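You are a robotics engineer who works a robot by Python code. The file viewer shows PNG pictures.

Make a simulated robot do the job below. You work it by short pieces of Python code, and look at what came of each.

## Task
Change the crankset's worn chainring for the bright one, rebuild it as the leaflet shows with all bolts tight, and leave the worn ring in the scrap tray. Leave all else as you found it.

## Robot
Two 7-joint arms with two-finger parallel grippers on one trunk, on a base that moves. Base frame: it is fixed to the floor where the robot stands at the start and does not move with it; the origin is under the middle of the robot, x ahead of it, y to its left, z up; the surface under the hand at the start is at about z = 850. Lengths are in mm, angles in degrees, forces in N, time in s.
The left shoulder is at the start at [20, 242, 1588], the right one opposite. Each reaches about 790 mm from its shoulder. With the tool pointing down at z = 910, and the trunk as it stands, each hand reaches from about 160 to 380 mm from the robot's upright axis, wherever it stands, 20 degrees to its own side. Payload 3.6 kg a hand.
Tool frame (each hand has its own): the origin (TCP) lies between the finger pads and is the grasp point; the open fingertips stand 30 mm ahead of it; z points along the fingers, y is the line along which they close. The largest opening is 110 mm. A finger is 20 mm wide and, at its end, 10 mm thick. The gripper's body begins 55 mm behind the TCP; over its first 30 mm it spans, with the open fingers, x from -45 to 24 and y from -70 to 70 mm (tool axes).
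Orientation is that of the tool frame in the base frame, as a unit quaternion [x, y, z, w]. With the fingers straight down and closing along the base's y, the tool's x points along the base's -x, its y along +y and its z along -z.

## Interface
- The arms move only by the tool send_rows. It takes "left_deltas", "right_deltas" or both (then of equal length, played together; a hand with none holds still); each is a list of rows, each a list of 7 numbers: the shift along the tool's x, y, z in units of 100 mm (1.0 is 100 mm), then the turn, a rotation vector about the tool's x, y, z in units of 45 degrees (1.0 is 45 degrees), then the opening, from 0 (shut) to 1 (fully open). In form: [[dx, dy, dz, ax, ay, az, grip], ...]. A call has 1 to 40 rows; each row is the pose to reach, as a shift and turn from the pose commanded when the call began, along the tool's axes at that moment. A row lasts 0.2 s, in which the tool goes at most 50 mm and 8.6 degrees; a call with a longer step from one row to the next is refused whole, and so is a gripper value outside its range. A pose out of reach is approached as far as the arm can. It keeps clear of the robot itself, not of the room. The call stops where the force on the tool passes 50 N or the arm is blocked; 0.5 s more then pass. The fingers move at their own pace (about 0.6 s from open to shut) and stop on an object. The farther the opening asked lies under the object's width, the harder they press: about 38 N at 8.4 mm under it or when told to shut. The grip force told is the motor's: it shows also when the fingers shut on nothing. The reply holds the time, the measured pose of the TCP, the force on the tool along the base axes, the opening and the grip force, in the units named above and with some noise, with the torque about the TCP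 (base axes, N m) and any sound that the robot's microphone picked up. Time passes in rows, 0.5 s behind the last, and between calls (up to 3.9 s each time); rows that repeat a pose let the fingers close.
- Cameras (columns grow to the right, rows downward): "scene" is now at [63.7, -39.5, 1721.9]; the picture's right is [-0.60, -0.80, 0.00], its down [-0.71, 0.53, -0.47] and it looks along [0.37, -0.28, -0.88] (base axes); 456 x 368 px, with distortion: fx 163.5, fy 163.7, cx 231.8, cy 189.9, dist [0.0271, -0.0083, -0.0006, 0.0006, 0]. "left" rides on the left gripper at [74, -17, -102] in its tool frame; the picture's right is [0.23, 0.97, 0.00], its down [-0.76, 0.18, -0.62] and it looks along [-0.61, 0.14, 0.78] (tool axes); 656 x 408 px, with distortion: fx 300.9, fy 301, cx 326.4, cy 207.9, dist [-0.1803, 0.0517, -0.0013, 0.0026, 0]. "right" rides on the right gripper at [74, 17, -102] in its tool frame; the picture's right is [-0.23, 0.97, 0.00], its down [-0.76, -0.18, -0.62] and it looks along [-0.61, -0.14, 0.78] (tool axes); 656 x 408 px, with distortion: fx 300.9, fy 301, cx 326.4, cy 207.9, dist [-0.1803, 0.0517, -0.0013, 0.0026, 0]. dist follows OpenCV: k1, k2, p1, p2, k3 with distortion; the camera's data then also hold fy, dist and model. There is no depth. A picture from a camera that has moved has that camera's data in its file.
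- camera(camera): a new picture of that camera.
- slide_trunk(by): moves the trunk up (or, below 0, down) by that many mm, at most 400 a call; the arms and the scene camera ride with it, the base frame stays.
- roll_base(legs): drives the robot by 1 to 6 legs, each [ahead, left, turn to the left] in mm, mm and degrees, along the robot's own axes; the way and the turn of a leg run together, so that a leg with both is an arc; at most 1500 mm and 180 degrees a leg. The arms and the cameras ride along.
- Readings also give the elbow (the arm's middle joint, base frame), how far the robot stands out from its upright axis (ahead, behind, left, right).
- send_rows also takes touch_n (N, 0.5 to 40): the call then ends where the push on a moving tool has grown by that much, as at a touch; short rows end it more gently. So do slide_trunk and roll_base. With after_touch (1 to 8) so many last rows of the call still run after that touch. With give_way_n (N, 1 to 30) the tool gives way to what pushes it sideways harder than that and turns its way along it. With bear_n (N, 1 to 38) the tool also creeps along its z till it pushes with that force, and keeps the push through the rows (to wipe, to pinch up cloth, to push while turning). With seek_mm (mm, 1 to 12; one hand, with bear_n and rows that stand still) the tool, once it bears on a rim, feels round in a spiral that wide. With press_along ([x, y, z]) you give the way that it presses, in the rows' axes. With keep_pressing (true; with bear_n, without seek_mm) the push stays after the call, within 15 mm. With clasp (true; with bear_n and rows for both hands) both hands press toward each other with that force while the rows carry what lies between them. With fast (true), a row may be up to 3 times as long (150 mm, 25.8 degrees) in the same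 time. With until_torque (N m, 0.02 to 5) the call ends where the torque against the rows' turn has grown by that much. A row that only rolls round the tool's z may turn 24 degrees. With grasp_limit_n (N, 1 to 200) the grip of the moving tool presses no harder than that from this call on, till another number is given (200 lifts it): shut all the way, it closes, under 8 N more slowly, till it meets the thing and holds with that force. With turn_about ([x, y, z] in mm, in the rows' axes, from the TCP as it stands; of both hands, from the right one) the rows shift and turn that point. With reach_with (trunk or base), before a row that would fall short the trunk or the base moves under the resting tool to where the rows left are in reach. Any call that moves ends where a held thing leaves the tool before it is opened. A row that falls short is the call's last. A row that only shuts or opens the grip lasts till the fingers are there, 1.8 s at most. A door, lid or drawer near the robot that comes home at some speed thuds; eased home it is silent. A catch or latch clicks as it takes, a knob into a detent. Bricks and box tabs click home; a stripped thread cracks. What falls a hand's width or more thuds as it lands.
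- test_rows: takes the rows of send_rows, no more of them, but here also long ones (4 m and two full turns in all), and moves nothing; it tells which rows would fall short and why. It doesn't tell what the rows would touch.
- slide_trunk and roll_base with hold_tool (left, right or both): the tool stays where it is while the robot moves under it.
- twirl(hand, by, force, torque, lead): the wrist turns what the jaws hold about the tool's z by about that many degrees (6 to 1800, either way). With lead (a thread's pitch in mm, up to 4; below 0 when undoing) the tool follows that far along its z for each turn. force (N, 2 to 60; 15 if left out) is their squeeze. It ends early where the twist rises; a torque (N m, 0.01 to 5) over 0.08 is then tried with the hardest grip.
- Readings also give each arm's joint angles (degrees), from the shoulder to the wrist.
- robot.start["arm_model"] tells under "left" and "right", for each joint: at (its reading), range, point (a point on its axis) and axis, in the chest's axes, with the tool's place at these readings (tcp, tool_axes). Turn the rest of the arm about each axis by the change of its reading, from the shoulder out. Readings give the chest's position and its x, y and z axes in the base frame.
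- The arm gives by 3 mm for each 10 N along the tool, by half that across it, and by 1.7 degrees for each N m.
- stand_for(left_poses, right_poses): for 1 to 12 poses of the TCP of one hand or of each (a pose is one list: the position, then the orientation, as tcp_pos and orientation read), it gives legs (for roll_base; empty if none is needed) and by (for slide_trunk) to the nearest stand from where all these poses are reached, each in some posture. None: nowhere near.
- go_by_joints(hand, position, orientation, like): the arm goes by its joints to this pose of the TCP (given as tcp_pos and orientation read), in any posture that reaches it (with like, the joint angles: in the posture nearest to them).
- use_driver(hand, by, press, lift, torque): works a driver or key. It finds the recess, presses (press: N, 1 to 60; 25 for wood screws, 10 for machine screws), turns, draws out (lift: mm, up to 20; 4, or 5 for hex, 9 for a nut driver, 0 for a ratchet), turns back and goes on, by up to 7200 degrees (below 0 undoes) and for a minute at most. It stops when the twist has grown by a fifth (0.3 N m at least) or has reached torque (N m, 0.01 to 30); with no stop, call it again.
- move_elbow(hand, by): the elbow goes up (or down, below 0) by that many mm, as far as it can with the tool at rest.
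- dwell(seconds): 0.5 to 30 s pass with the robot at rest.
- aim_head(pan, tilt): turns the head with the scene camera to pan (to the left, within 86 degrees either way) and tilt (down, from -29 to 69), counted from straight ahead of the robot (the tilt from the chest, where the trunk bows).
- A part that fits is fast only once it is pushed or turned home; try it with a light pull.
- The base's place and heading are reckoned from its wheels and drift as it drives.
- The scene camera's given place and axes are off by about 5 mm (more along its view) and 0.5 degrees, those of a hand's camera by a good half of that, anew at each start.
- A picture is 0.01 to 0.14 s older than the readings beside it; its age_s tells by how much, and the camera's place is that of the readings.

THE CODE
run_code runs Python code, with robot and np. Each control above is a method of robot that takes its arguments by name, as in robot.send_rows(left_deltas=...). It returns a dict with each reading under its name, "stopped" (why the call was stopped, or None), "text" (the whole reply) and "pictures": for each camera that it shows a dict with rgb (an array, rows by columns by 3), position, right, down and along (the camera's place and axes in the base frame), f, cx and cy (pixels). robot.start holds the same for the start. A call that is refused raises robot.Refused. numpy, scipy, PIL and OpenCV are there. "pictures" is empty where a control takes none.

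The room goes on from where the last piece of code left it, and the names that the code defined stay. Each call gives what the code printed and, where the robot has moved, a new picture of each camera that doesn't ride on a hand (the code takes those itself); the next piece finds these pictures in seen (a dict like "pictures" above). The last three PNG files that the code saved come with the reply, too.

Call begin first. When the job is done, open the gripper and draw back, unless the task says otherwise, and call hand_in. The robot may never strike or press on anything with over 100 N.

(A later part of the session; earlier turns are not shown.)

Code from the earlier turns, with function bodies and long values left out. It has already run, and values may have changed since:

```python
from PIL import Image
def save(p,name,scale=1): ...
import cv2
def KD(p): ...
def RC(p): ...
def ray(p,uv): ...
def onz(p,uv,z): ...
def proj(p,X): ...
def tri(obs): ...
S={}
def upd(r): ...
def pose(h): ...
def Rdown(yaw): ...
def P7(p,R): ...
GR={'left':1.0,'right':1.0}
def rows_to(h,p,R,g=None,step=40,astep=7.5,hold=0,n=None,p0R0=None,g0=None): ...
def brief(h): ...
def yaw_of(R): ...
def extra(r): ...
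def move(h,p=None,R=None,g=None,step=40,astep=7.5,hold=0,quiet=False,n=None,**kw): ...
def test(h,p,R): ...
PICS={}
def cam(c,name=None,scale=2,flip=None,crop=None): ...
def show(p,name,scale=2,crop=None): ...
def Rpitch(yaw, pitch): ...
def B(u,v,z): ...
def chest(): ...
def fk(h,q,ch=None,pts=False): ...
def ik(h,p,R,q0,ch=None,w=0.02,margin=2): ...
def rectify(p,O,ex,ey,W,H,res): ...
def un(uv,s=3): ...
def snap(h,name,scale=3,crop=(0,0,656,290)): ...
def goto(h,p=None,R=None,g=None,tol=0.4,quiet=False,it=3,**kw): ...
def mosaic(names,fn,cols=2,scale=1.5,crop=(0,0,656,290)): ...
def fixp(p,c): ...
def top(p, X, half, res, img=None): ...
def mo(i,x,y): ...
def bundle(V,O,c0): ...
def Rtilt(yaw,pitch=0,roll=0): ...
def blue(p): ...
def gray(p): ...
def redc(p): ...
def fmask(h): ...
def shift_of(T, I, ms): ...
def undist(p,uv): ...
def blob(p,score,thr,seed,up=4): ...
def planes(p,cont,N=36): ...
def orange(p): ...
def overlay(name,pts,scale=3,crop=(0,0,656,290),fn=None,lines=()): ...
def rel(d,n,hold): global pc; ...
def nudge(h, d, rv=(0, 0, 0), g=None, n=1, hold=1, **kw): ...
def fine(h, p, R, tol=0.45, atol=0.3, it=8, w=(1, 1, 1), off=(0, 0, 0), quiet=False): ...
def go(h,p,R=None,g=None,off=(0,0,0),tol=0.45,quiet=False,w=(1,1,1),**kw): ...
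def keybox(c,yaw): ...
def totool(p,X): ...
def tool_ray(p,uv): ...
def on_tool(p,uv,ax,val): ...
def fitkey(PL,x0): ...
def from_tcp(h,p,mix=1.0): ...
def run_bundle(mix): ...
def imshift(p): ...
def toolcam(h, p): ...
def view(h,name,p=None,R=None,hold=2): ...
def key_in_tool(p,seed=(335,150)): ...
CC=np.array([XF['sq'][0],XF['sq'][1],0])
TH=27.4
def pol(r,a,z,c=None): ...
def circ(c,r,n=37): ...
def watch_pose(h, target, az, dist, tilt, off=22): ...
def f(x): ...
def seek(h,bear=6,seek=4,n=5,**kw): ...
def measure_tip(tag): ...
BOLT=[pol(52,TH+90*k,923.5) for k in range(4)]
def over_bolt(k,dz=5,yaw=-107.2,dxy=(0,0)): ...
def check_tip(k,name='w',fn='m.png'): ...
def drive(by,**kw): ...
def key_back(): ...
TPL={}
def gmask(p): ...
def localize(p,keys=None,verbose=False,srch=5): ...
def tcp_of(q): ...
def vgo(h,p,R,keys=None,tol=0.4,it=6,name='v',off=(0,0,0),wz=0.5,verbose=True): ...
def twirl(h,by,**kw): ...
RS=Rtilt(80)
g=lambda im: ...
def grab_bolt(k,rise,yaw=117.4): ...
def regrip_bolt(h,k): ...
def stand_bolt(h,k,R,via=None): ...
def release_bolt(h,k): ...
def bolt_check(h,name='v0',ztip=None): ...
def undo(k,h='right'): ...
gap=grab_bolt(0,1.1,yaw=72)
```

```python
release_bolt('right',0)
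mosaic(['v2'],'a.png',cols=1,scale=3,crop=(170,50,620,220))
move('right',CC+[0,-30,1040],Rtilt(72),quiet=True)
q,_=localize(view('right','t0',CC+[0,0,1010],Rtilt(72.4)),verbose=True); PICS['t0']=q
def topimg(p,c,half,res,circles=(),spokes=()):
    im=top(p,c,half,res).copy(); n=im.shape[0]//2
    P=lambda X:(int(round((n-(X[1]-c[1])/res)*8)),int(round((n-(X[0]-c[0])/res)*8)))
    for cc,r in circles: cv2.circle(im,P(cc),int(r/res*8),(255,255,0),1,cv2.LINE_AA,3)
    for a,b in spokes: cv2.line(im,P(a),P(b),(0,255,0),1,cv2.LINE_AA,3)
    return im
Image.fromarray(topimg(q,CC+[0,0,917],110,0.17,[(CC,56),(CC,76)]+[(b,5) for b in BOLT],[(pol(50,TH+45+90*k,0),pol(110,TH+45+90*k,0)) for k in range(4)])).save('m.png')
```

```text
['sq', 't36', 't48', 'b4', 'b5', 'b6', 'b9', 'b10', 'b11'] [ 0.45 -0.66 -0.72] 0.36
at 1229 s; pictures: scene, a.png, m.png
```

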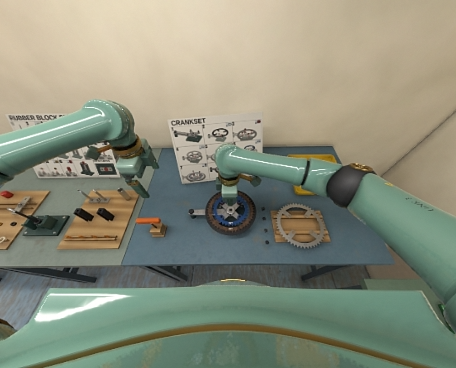

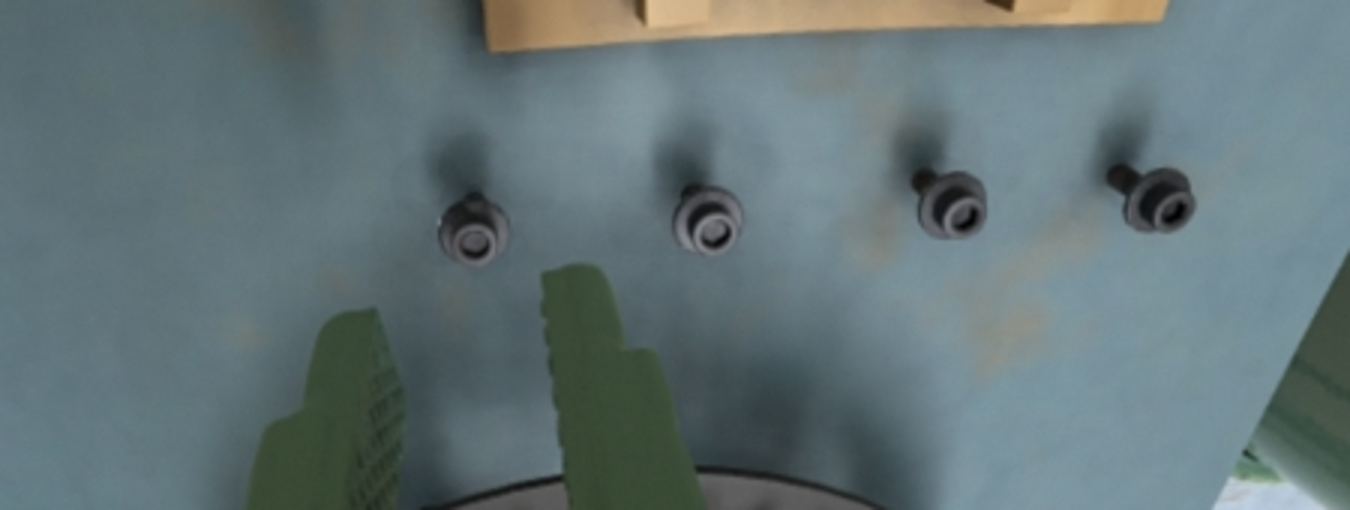

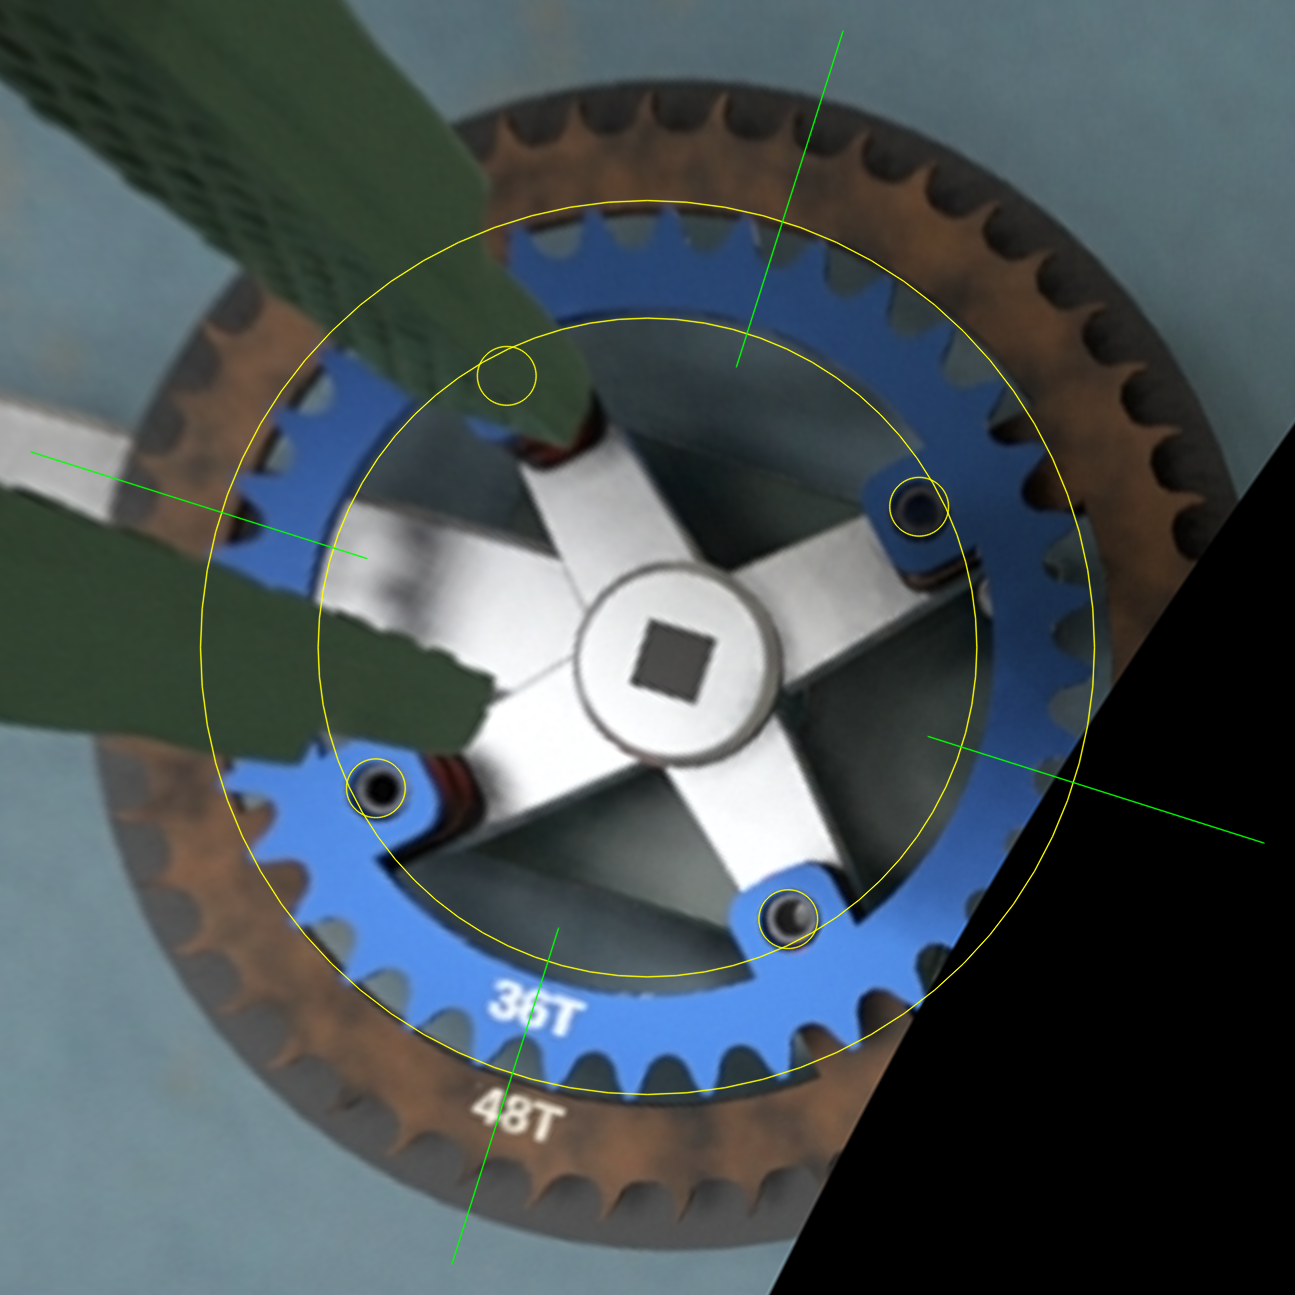

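```python
WP2,WR2=watch_pose('right',CC+[0,0,925],66,300,62)
move('right',CC+[-40,-150,1080],Rtilt(72),g=1,quiet=True); move('right',WP2,WR2)
RBL=Rtilt(-17.6); GB=pol(66.6,72.4,942.5)
move('left',GB+[0,0,120],RBL,g=31/110,quiet=True)
move('left',GB+[0,0,22],RBL,hold=1,quiet=True)
vgo('left',GB+[0,0,12],RBL,tol=0.8,it=4)
vgo('left',GB,RBL,tol=0.6,it=5)
print(brief('left'))
show(PICS['v'],'m',3); view('right','w'); show(PICS['w'],'a',7,(250,50,420,190))
```

```text
right: p=[ 511.2 -375.8 1033.3] zax=[0.196, 0.611, -0.767] yaw=72.3 F=[-1.5, 0.1, 0.3] T=[-0.01, -0.02, 0.01] gap=109.9 gf=0.1 stop=None right joints allow a turn about the tool's z of: [210.0, -140.0]
vgo 1 its e=[-0.09  0.66 -0.17] rv=[-0.03  0.23  0.01] corr=[-0.4  -0.32 -0.18]
vgo 4 its e=[ 0.32  0.02 -0.47] rv=[-0.02  0.2   0.05] corr=[ 0.12 -1.1   0.24]
left: p=[ 584.  -181.3  942.5] zax=[0.002, 0.002, -1.0] yaw=-17.7 F=[-0.4, 0.5, -0.3] T=[-0.02, 0.0, 0.02] gap=31.1 gf=0.1 stop=None
at 1239 s; pictures: scene, m.png, a.png
```

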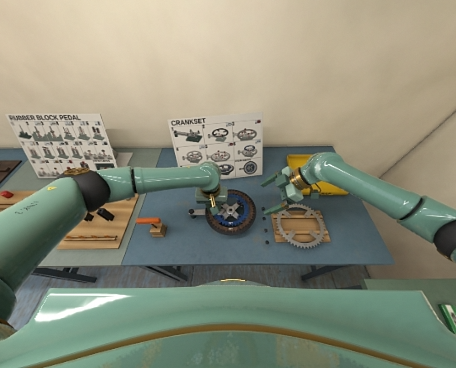

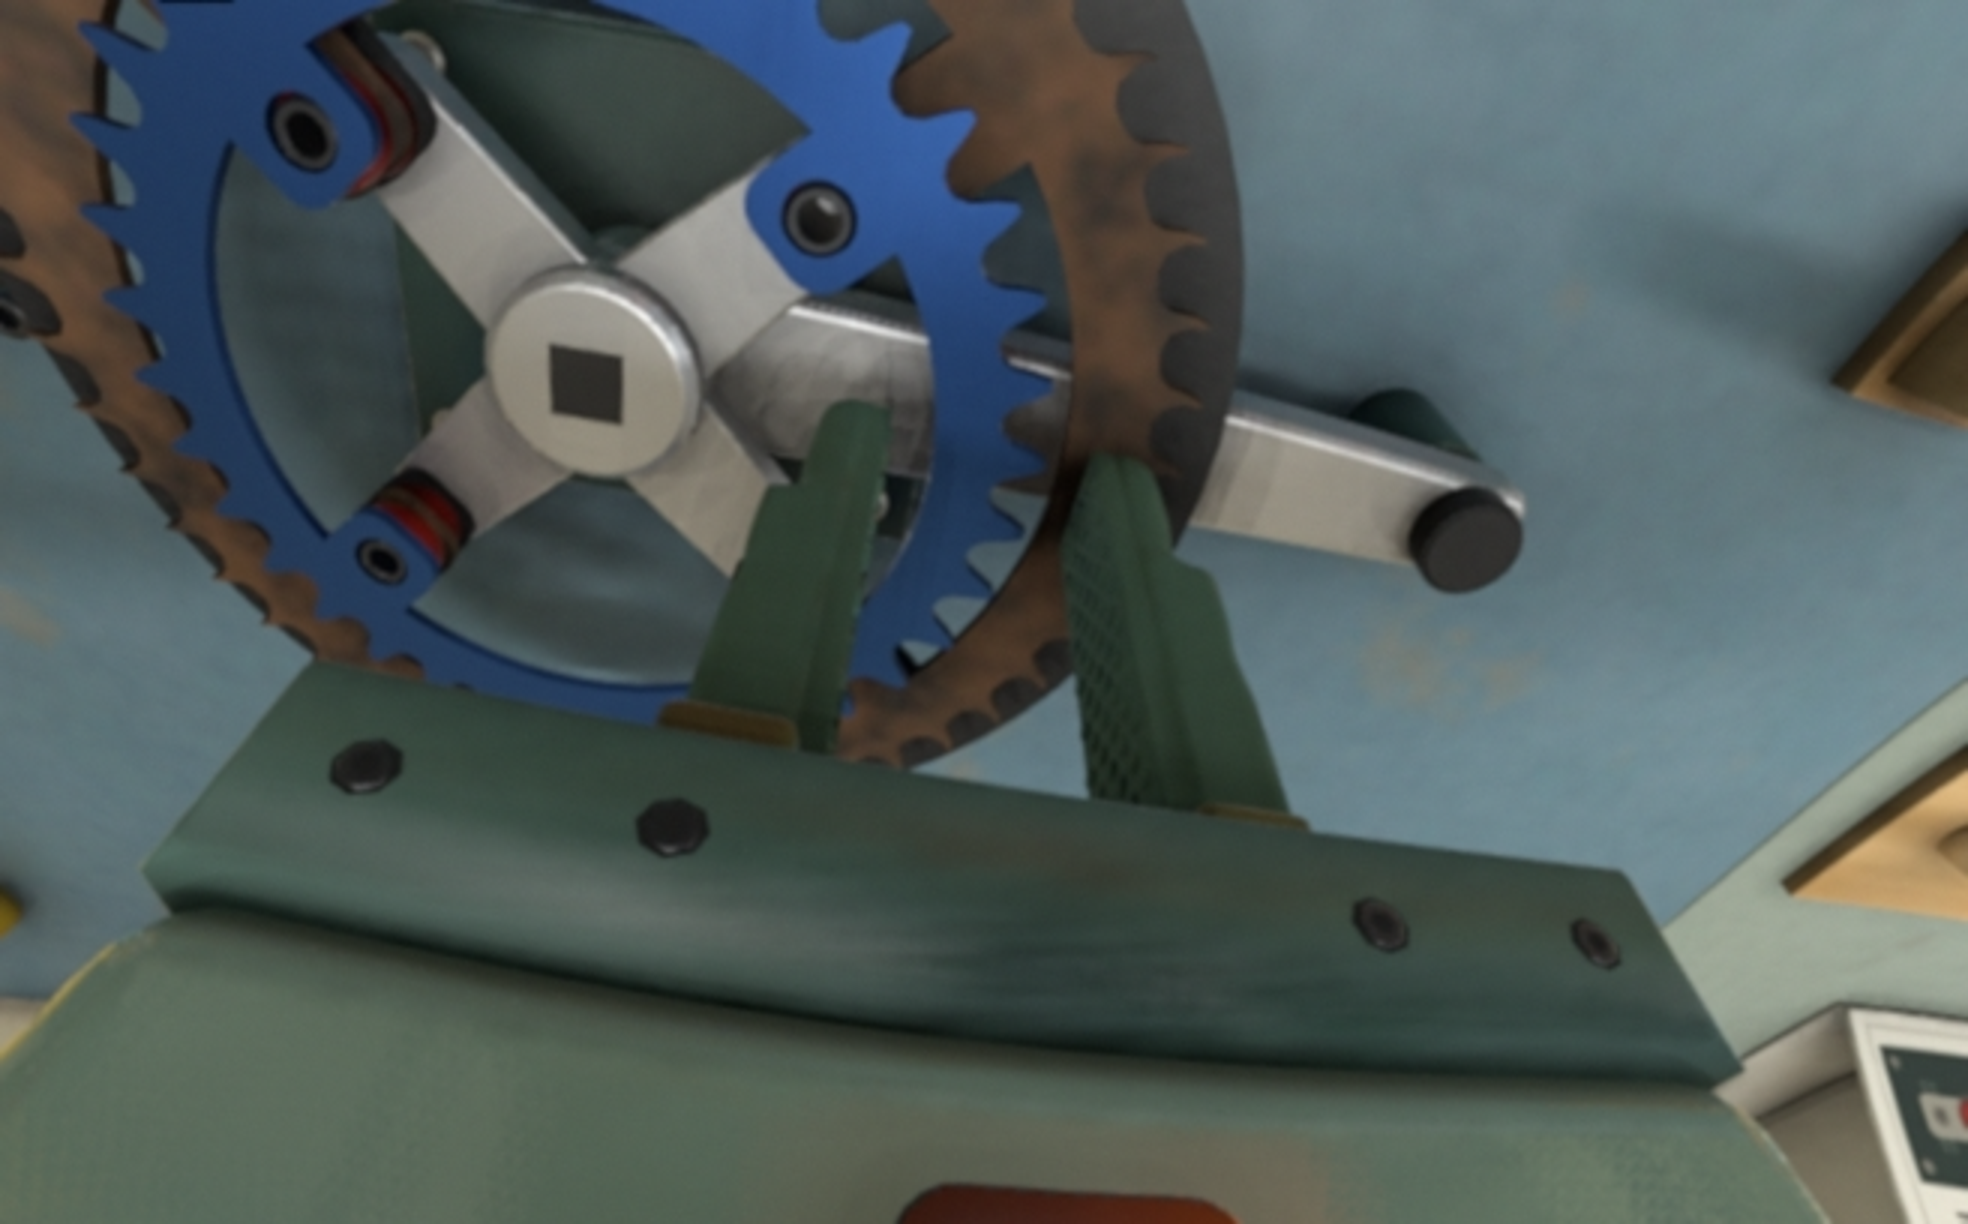

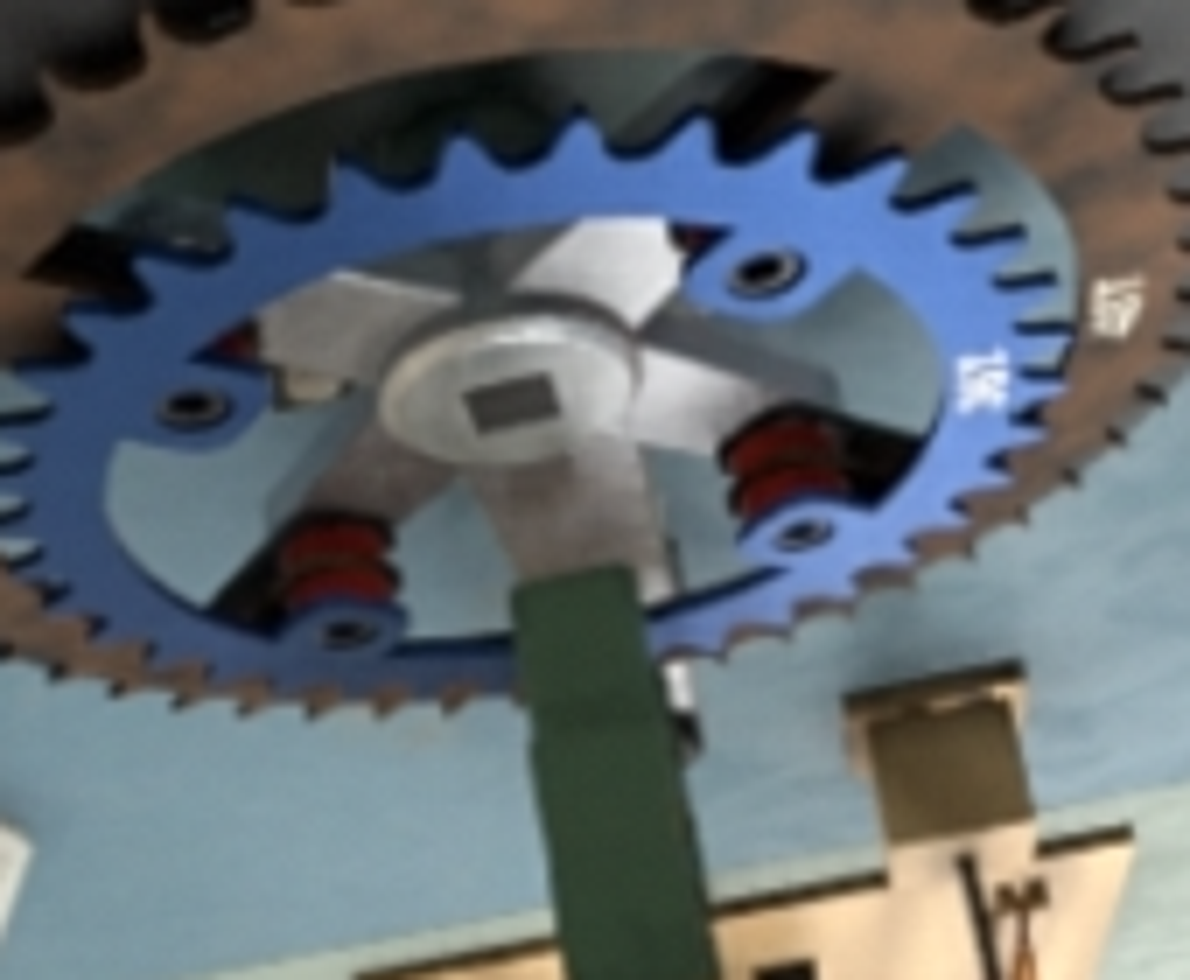

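```python
r=nudge('left',[0,0,0],g=0,hold=6,grasp_limit_n=200); print(brief('left'))
q,_=localize(view('left','blue_grip'),verbose=True); PICS['blue_grip']=q; BLUE_TCP=tcp_of(q); print(BLUE_TCP[0])
r=nudge('left',[0,0,12],n=8,hold=1,touch_n=8); print(brief('left'),extra(r))
view('left','v'); show(PICS['v'],'m',2); view('right','w'); show(PICS['w'],'a',7,(250,50,420,190))
```

```text
left: p=[ 584.3 -181.8  942.2] zax=[0.004, 0.001, -1.0] yaw=-17.8 F=[-0.2, -1.2, 0.0] T=[0.0, -0.03, -0.05] gap=17.1 gf=38.1 stop=None
['sq', 'b3', 'b8', 'b9'] [-0.32 -0.84  0.54] 0.99
[ 584.6  -182.47  943.05]
left: p=[ 584.6 -181.6  953.3] zax=[0.007, 0.003, -1.0] yaw=-17.7 F=[-0.1, 0.1, -0.5] T=[0.01, -0.02, 0.01] gap=17.1 gf=37.9 stop=None left joints allow a turn about the tool's z of: [260.0, -70.0]
at 1243 s; pictures: scene, m.png, a.png
```

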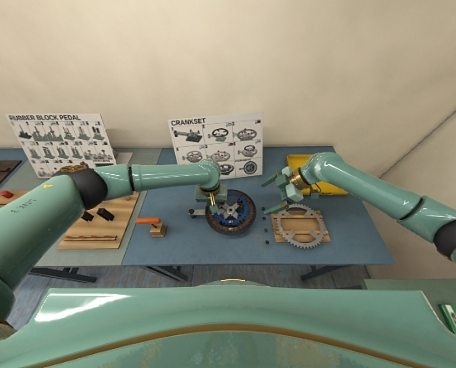

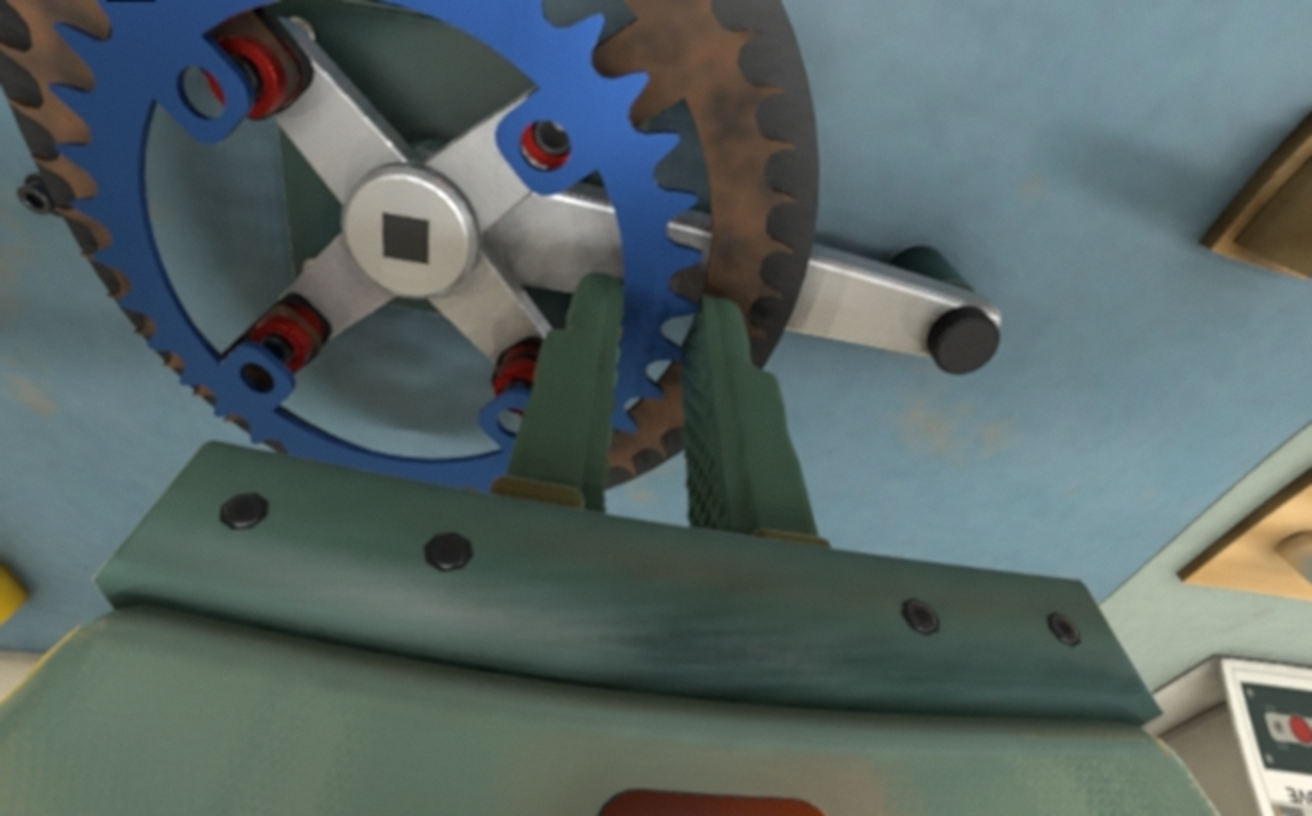

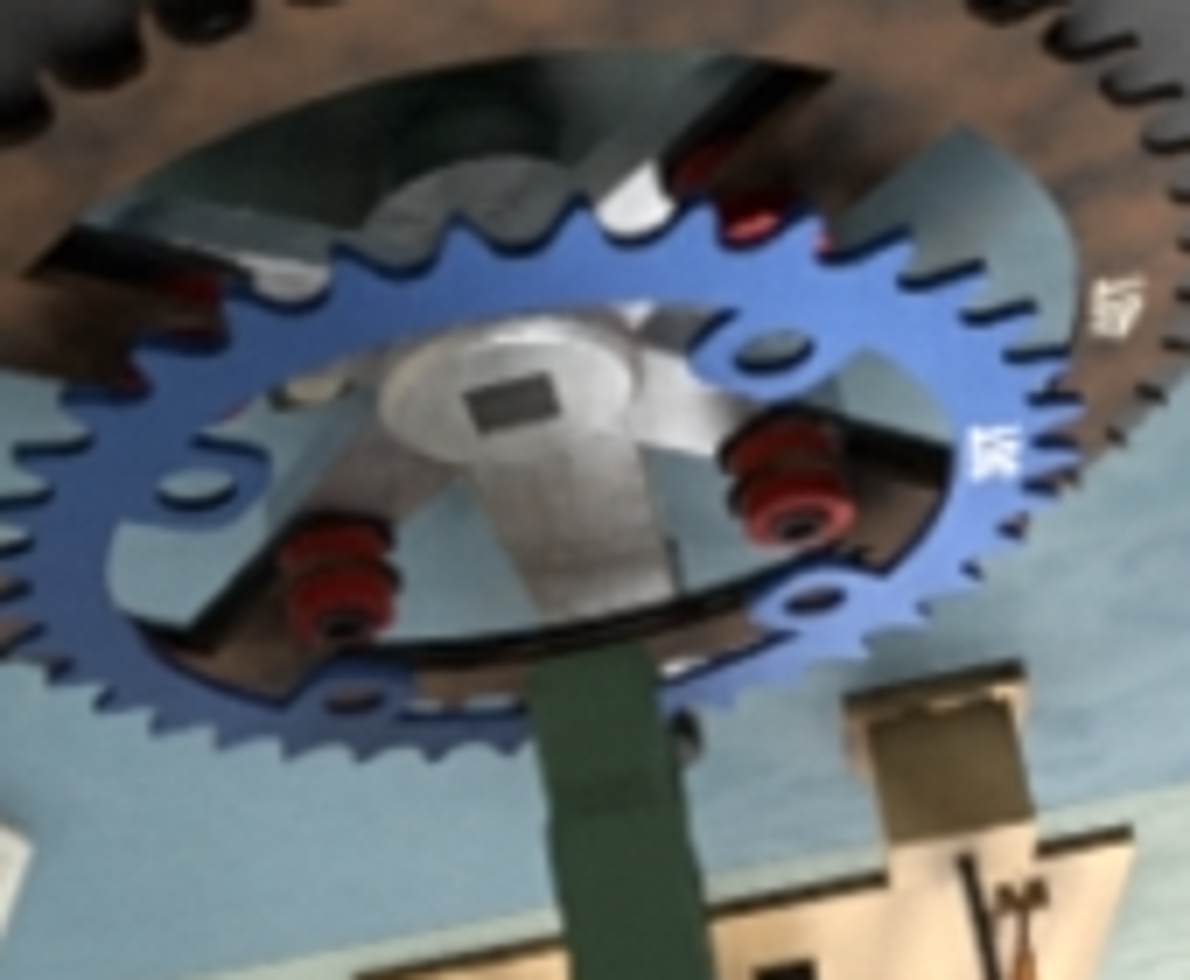

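```python
PICS['blue_held']=PICS['v']
nudge('left',[0,0,35],n=4,hold=0)
move('left',B(680,245,990),RBL,step=20)
view('left','blue_park')
move('right',CC+[-20,-60,1030],Rtilt(72),quiet=True)
for i,(yw,d) in enumerate(((72,[-5,-15,1000]),(150,[15,-5,1000]),(0,[-15,0,1000]),(-70,[-5,15,1010]))):
    if i==2: move('right',CC+[0,0,1010],Rtilt(72),quiet=True)
    q,_=localize(view('right',f's{i}',CC+d,Rtilt(yw)),keys=['sq','t48'],verbose=True); PICS[f's{i}']=q
mosaic([f's{i}' for i in range(4)],'m.png',scale=3,crop=(165,20,490,240))
```

```text
left: p=[723.2  24.2 987.5] zax=[0.007, 0.003, -1.0] yaw=-17.7 F=[-0.2, -0.2, -0.4] T=[0.0, 0.04, 0.02] gap=17.1 gf=37.7 stop=None left joints allow a turn about the tool's z of: [230.0, -110.0]
['sq'] [-0.13 -1.29 -0.43] 0.05
['sq', 't48'] [-0.22 -0.56 -0.42] 0.26
['sq'] [-1.14 -1.06 -0.32] 0.02
['sq', 't48'] [-1.11  0.2   0.04] 0.27
at 1260 s; pictures: scene, m.png
```

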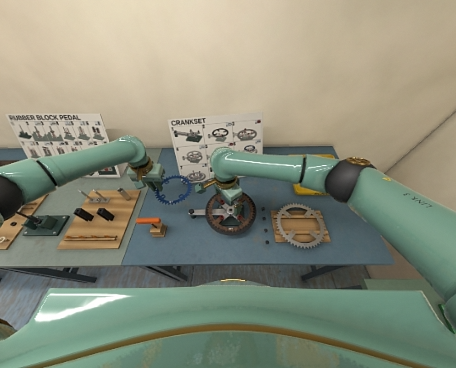

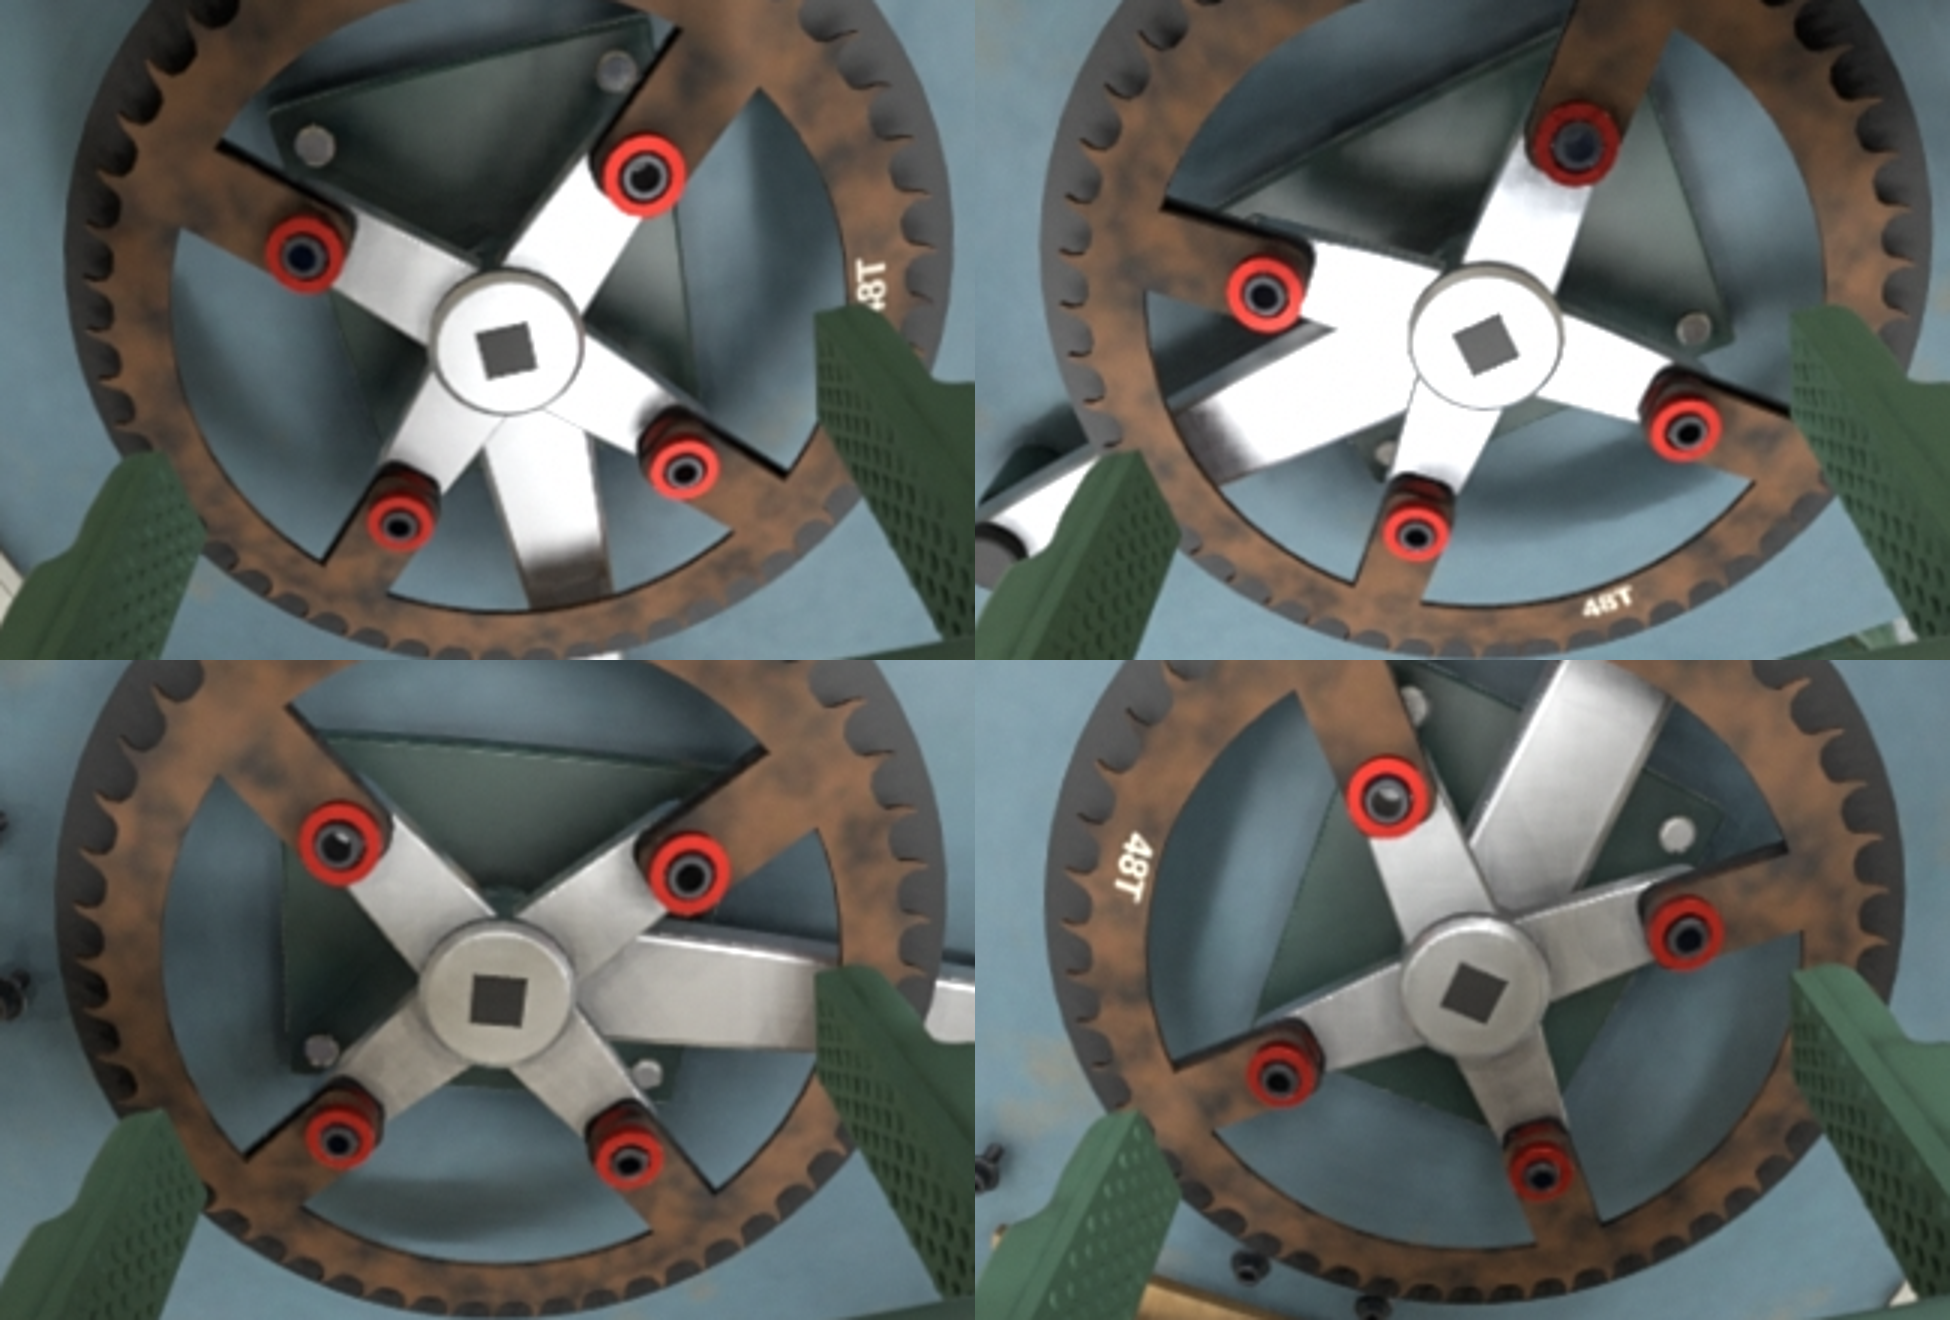

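```python
def mo2(i,x,y): return np.array([(x-975*(i%2)+.5)/3-.5+165,(y-660*(i//2)+.5)/3-.5+20])
PO={0:[(399,526),(1264,296),(629,1164),(1689,939)],1:[(684,470),(1416,537),(690,877),(1388,800)],2:[(644,177),(1688,432),(339,846),(1277,1081)],3:[(303,258),(1579,145),(338,1142),(1542,1178)]}
Vs=[PICS[f's{i}'] for i in range(4)]
POST={}
for k,v in PO.items():
    X,e=tri([(Vs[i],mo2(i,*xy)) for i,xy in enumerate(v)]); POST[k]=X; d=X-CC
    print(k,X,np.round(e,2),np.hypot(*d[:2]).round(2),(np.degrees(np.arctan2(d[1],d[0]))%90).round(2))
print(np.mean(list(POST.values()),0))
rows=[]
for k in range(4):
    rows.append(np.vstack([topimg(v,POST[k],13,0.08,[(POST[k],4.5),(POST[k],9)]) for v in Vs]))
Image.fromarray(np.hstack(rows)).save('m.png')
```

```text
0 [ 610.24 -222.07  916.46] [0.33 0.43 0.41 0.16] 51.1 27.62
1 [ 540.48 -200.    916.01] [0.4  0.15 0.38 0.24] 51.9 28.16
2 [ 518.49 -269.72  916.1 ] [0.38 0.22 0.79 0.65] 52.29 27.27
3 [ 588.29 -291.8   916.18] [0.52 0.58 0.36 0.36] 51.61 26.87
[ 564.38 -245.9   916.19]
at 1260 s; pictures: m.png
```

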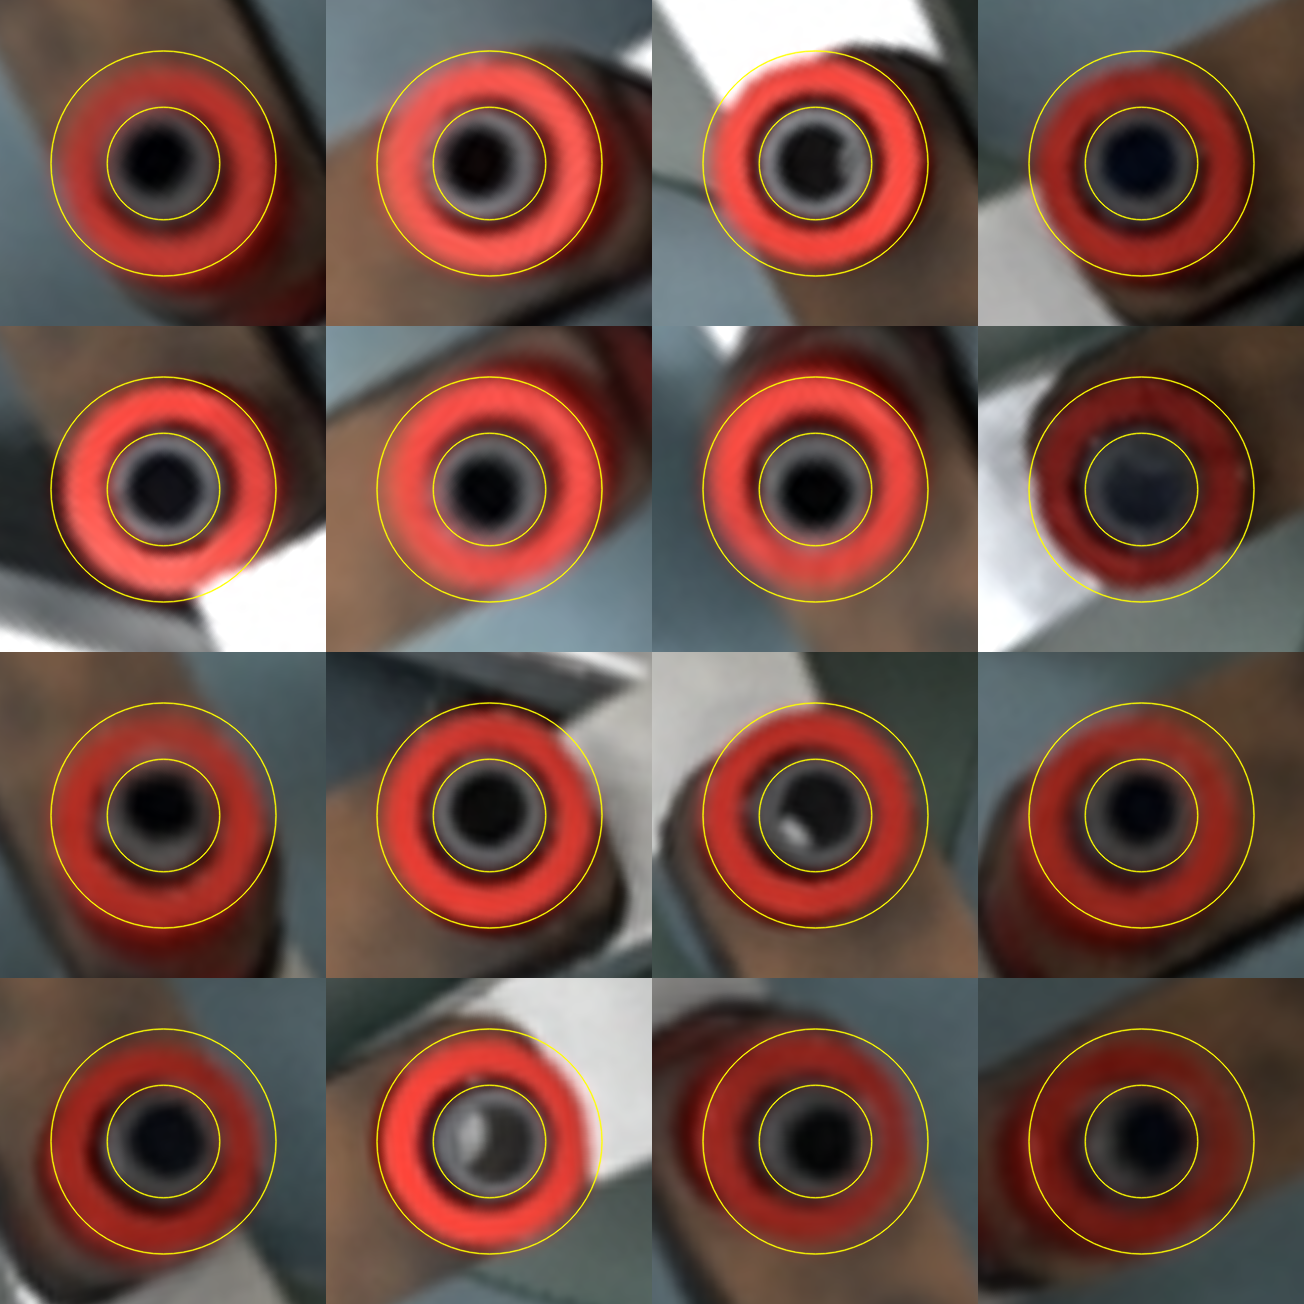

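```python
dC=np.array([564.4,-245.9,0])-CC; CC=np.array([564.4,-245.9,0]); TH=27.45
POST={k:pol(51.9,TH+90*k,916.2) for k in range(4)}; BOLT=[pol(51.9,TH+90*k,923.5) for k in range(4)]
s_=np.arange(-3.75,3.76,0.25); rr=np.hypot(*np.meshgrid(s_,s_))
Tp=(1/(1+np.exp(-(rr-2.8)/0.35))).astype(np.float32)
def minc(p): return p['rgb'].astype(np.float32)[...,1:].mean(2)
for k in range(4): TPL[f'p{k}']=(POST[k],minc,3.75,Tp)
PK=['sq','p0','p1','p2','p3']
for i in range(4):
    localize(PICS[f's{i}'],keys=PK,verbose=True,srch=2)
def grab_spacer(k):
    R=Rtilt(117.45 if k%2==0 else 27.45); h='right'
    move(h,POST[k]+[0,0,80],R,g=25/110,quiet=True)
    move(h,POST[k]+[0,0,36],R,hold=1,quiet=True)
    vgo(h,POST[k]+[0,0,32],R,keys=PK,tol=0.6,it=5,wz=0.2)
    r=nudge(h,[0,0,-10],n=12,hold=0,touch_n=2); print(brief(h))
    view(h,'v0')
    r=nudge(h,[0,0,0],g=0,hold=6,grasp_limit_n=20); print(brief(h))
    view(h,'v1')
    r=nudge(h,[0,0,14],n=7,hold=0,touch_n=6); print(brief(h))
    view(h,'v2')
    mosaic(['v0','v1','v2'],'m.png',cols=3,scale=5.4,crop=(270,90,390,210))
grab_spacer(2)
```

```text
['sq', 'p0', 'p1', 'p2', 'p3'] [-0.04 -0.18 -0.34] 0.15
['sq', 'p0', 'p1', 'p2'] [0.19 0.04 0.05] 0.16
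['sq', 'p0', 'p1', 'p3'] [-0.38 -0.01 -0.06] 0.23
['sq', 'p0', 'p2', 'p3'] [-0.    0.41 -0.26] 0.17
Traceback (most recent call last):
  File "code74", line 23, in <module>
    grab_spacer(2)
    ~~~~~~~~~~~^^^
  File "code74", line 15, in grab_spacer
    vgo(h,POST[k]+[0,0,32],R,keys=PK,tol=0.6,it=5,wz=0.2)
    ~~~^^^^^^^^^^^^^^^^^^^^^^^^^^^^^^^^^^^^^^^^^^^^^^^^^^
  File "code51", line 43, in vgo
    r=nudge(h,e*(0.8 if np.linalg.norm(e)<2 else 1)-np.cross(np.radians(drv),R1.apply(off)),drv)
  File "code25", line 10, in nudge
    return upd(robot.send_rows(**{h+'_deltas':[[float(x) for x in r] for r in rows]},**kw))
               ~~~~~~~~~~~~~~~^^^^^^^^^^^^^^^^^^^^^^^^^^^^^^^^^^^^^^^^^^^^^^^^^^^^^^^^^^^^
Refused: row 1 steps farther than a row can; nothing moved
at 1264 s; pictures: scene
```

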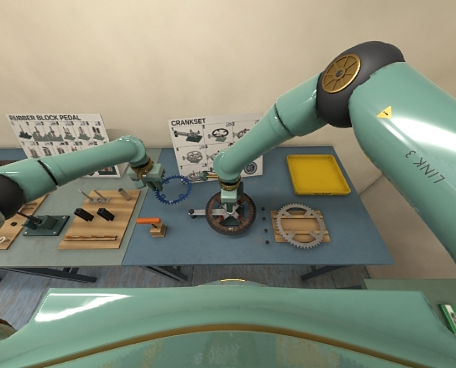

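```python
print(brief('right'),S['right_joint angles'],S['right_elbow'])
nudge('right',[0,0,50],n=3,hold=0)
def turn_to(h,yaw,p=None):
    # turn about the vertical the way that keeps joint 7 in range
    p0,R0=pose(h); p=p0 if p is None else np.array(p,float)
    y0=yaw_of(R0); j7=S[h+'_joint angles'][6]; sg=-1 if h=='right' else 1
    d=(yaw-y0+180)%360-180
    d=min((d,d+360,d-360),key=lambda x:abs(j7+sg*x))
    n=max(1,int(np.ceil(abs(d)/120)))
    for i in range(1,n+1): r=move(h,p0+(p-p0)*i/n,Rtilt(y0+d*i/n),quiet=True)
    if 'out of reach' in r['text']: print(extra(r))
    return r
turn_to('right',72,CC+[0,-20,1020]); print(brief('right'),S['right_joint angles'],S['right_elbow'])
view('right','v'); show(PICS['v'],'m',2)
```

```text
right: p=[ 552.4 -240.9 1007. ] zax=[-0.007, 0.007, -1.0] yaw=-109.8 F=[0.2, -0.8, -0.2] T=[0.03, 0.01, -0.01] gap=57.8 gf=0.0 stop=None [103.6, -12.7, -146.0, 81.2, 134.6, -43.2, 173.4] [423.4, -379.2, 1418.6]
right: p=[ 564.2 -265.5 1019.6] zax=[0.0, 0.003, -1.0] yaw=71.9 F=[0.2, 0.0, 0.4] T=[0.0, 0.0, -0.02] gap=25.8 gf=0.1 stop=None [84.1, 7.9, -111.1, 81.6, 107.7, -79.1, 8.6] [401.0, -474.9, 1324.0]
at 1272 s; pictures: scene, m.png
```

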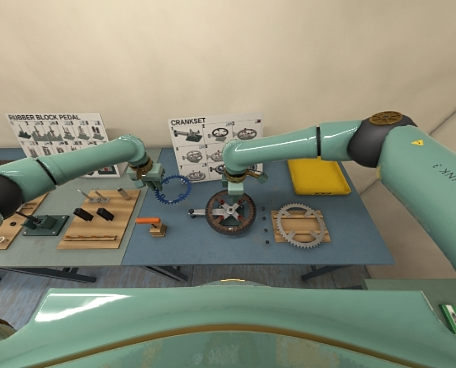

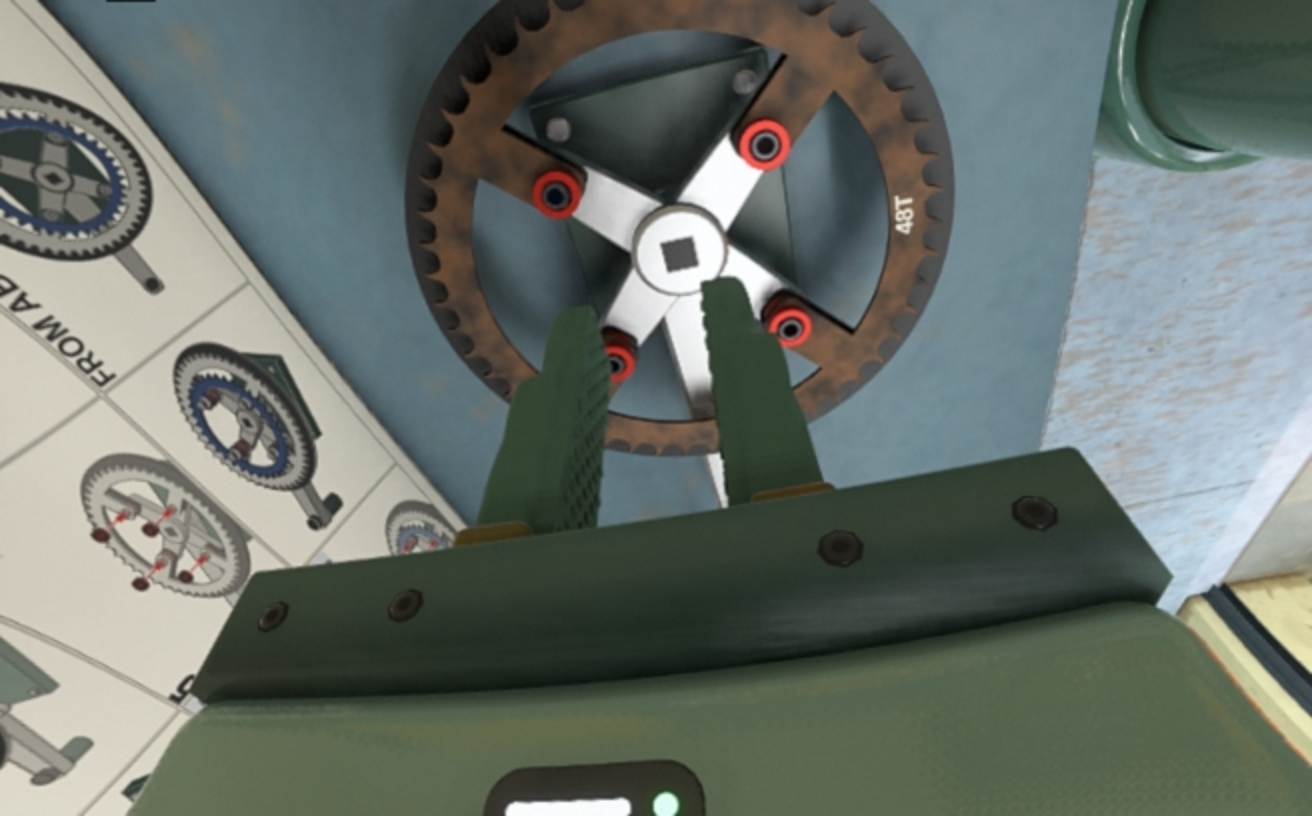

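```python
_move=move
class Halt(Exception): pass
def move(h,*a,**kw):
    r=_move(h,*a,**kw)
    if 'out of reach' in r['text']: raise Halt(brief(h)+extra(r))
    if r['stopped'] and 'touch_n' not in kw: raise Halt(brief(h)+extra(r))
    return r
def grab_spacer(k):
    yw=117.45 if k%2==0 else 27.45; R=Rtilt(yw); h='right'
    GR[h]=25/110
    turn_to(h,yw,POST[k]+[0,0,85])
    move(h,POST[k]+[0,0,38],R,hold=1,quiet=True)
    vgo(h,POST[k]+[0,0,32],R,keys=PK,tol=0.6,it=5,wz=0.2)
    r=nudge(h,[0,0,-10],n=12,hold=0,touch_n=2); print(brief(h))
    view(h,'v0')
    r=nudge(h,[0,0,0],g=0,hold=6,grasp_limit_n=20); print(brief(h))
    view(h,'v1')
    r=nudge(h,[0,0,14],n=7,hold=0,touch_n=6); print(brief(h))
    view(h,'v2')
    mosaic(['v0','v1','v2'],'m.png',cols=3,scale=5.4,crop=(270,90,390,210))
grab_spacer(2)
```

```text
vgo 2 its e=[-0.2   0.2   0.54] rv=[-0.2   0.02  0.19] corr=[-0.73  0.02  0.63]
right: p=[ 516.  -269.1  941. ] zax=[0.001, 0.002, -1.0] yaw=117.3 F=[1.0, -0.5, 2.0] T=[-0.04, -0.01, 0.0] gap=25.8 gf=0.1 stop=stopped in row 8 (right hand): the force on the tool changed by as much as was asked; the commanded pose now lies on the row's line, as far along as the tool got
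right: p=[ 516.1 -268.6  941. ] zax=[0.002, 0.003, -1.0] yaw=117.2 F=[3.2, 2.6, 0.6] T=[0.02, -0.03, -0.01] gap=15.9 gf=18.9 stop=None
right: p=[ 516.8 -269.7  956.3] zax=[0.001, 0.002, -1.0] yaw=117.2 F=[0.7, -0.1, -0.3] T=[0.03, -0.02, -0.02] gap=15.9 gf=18.7 stop=None
at 1281 s; pictures: scene, m.png
```

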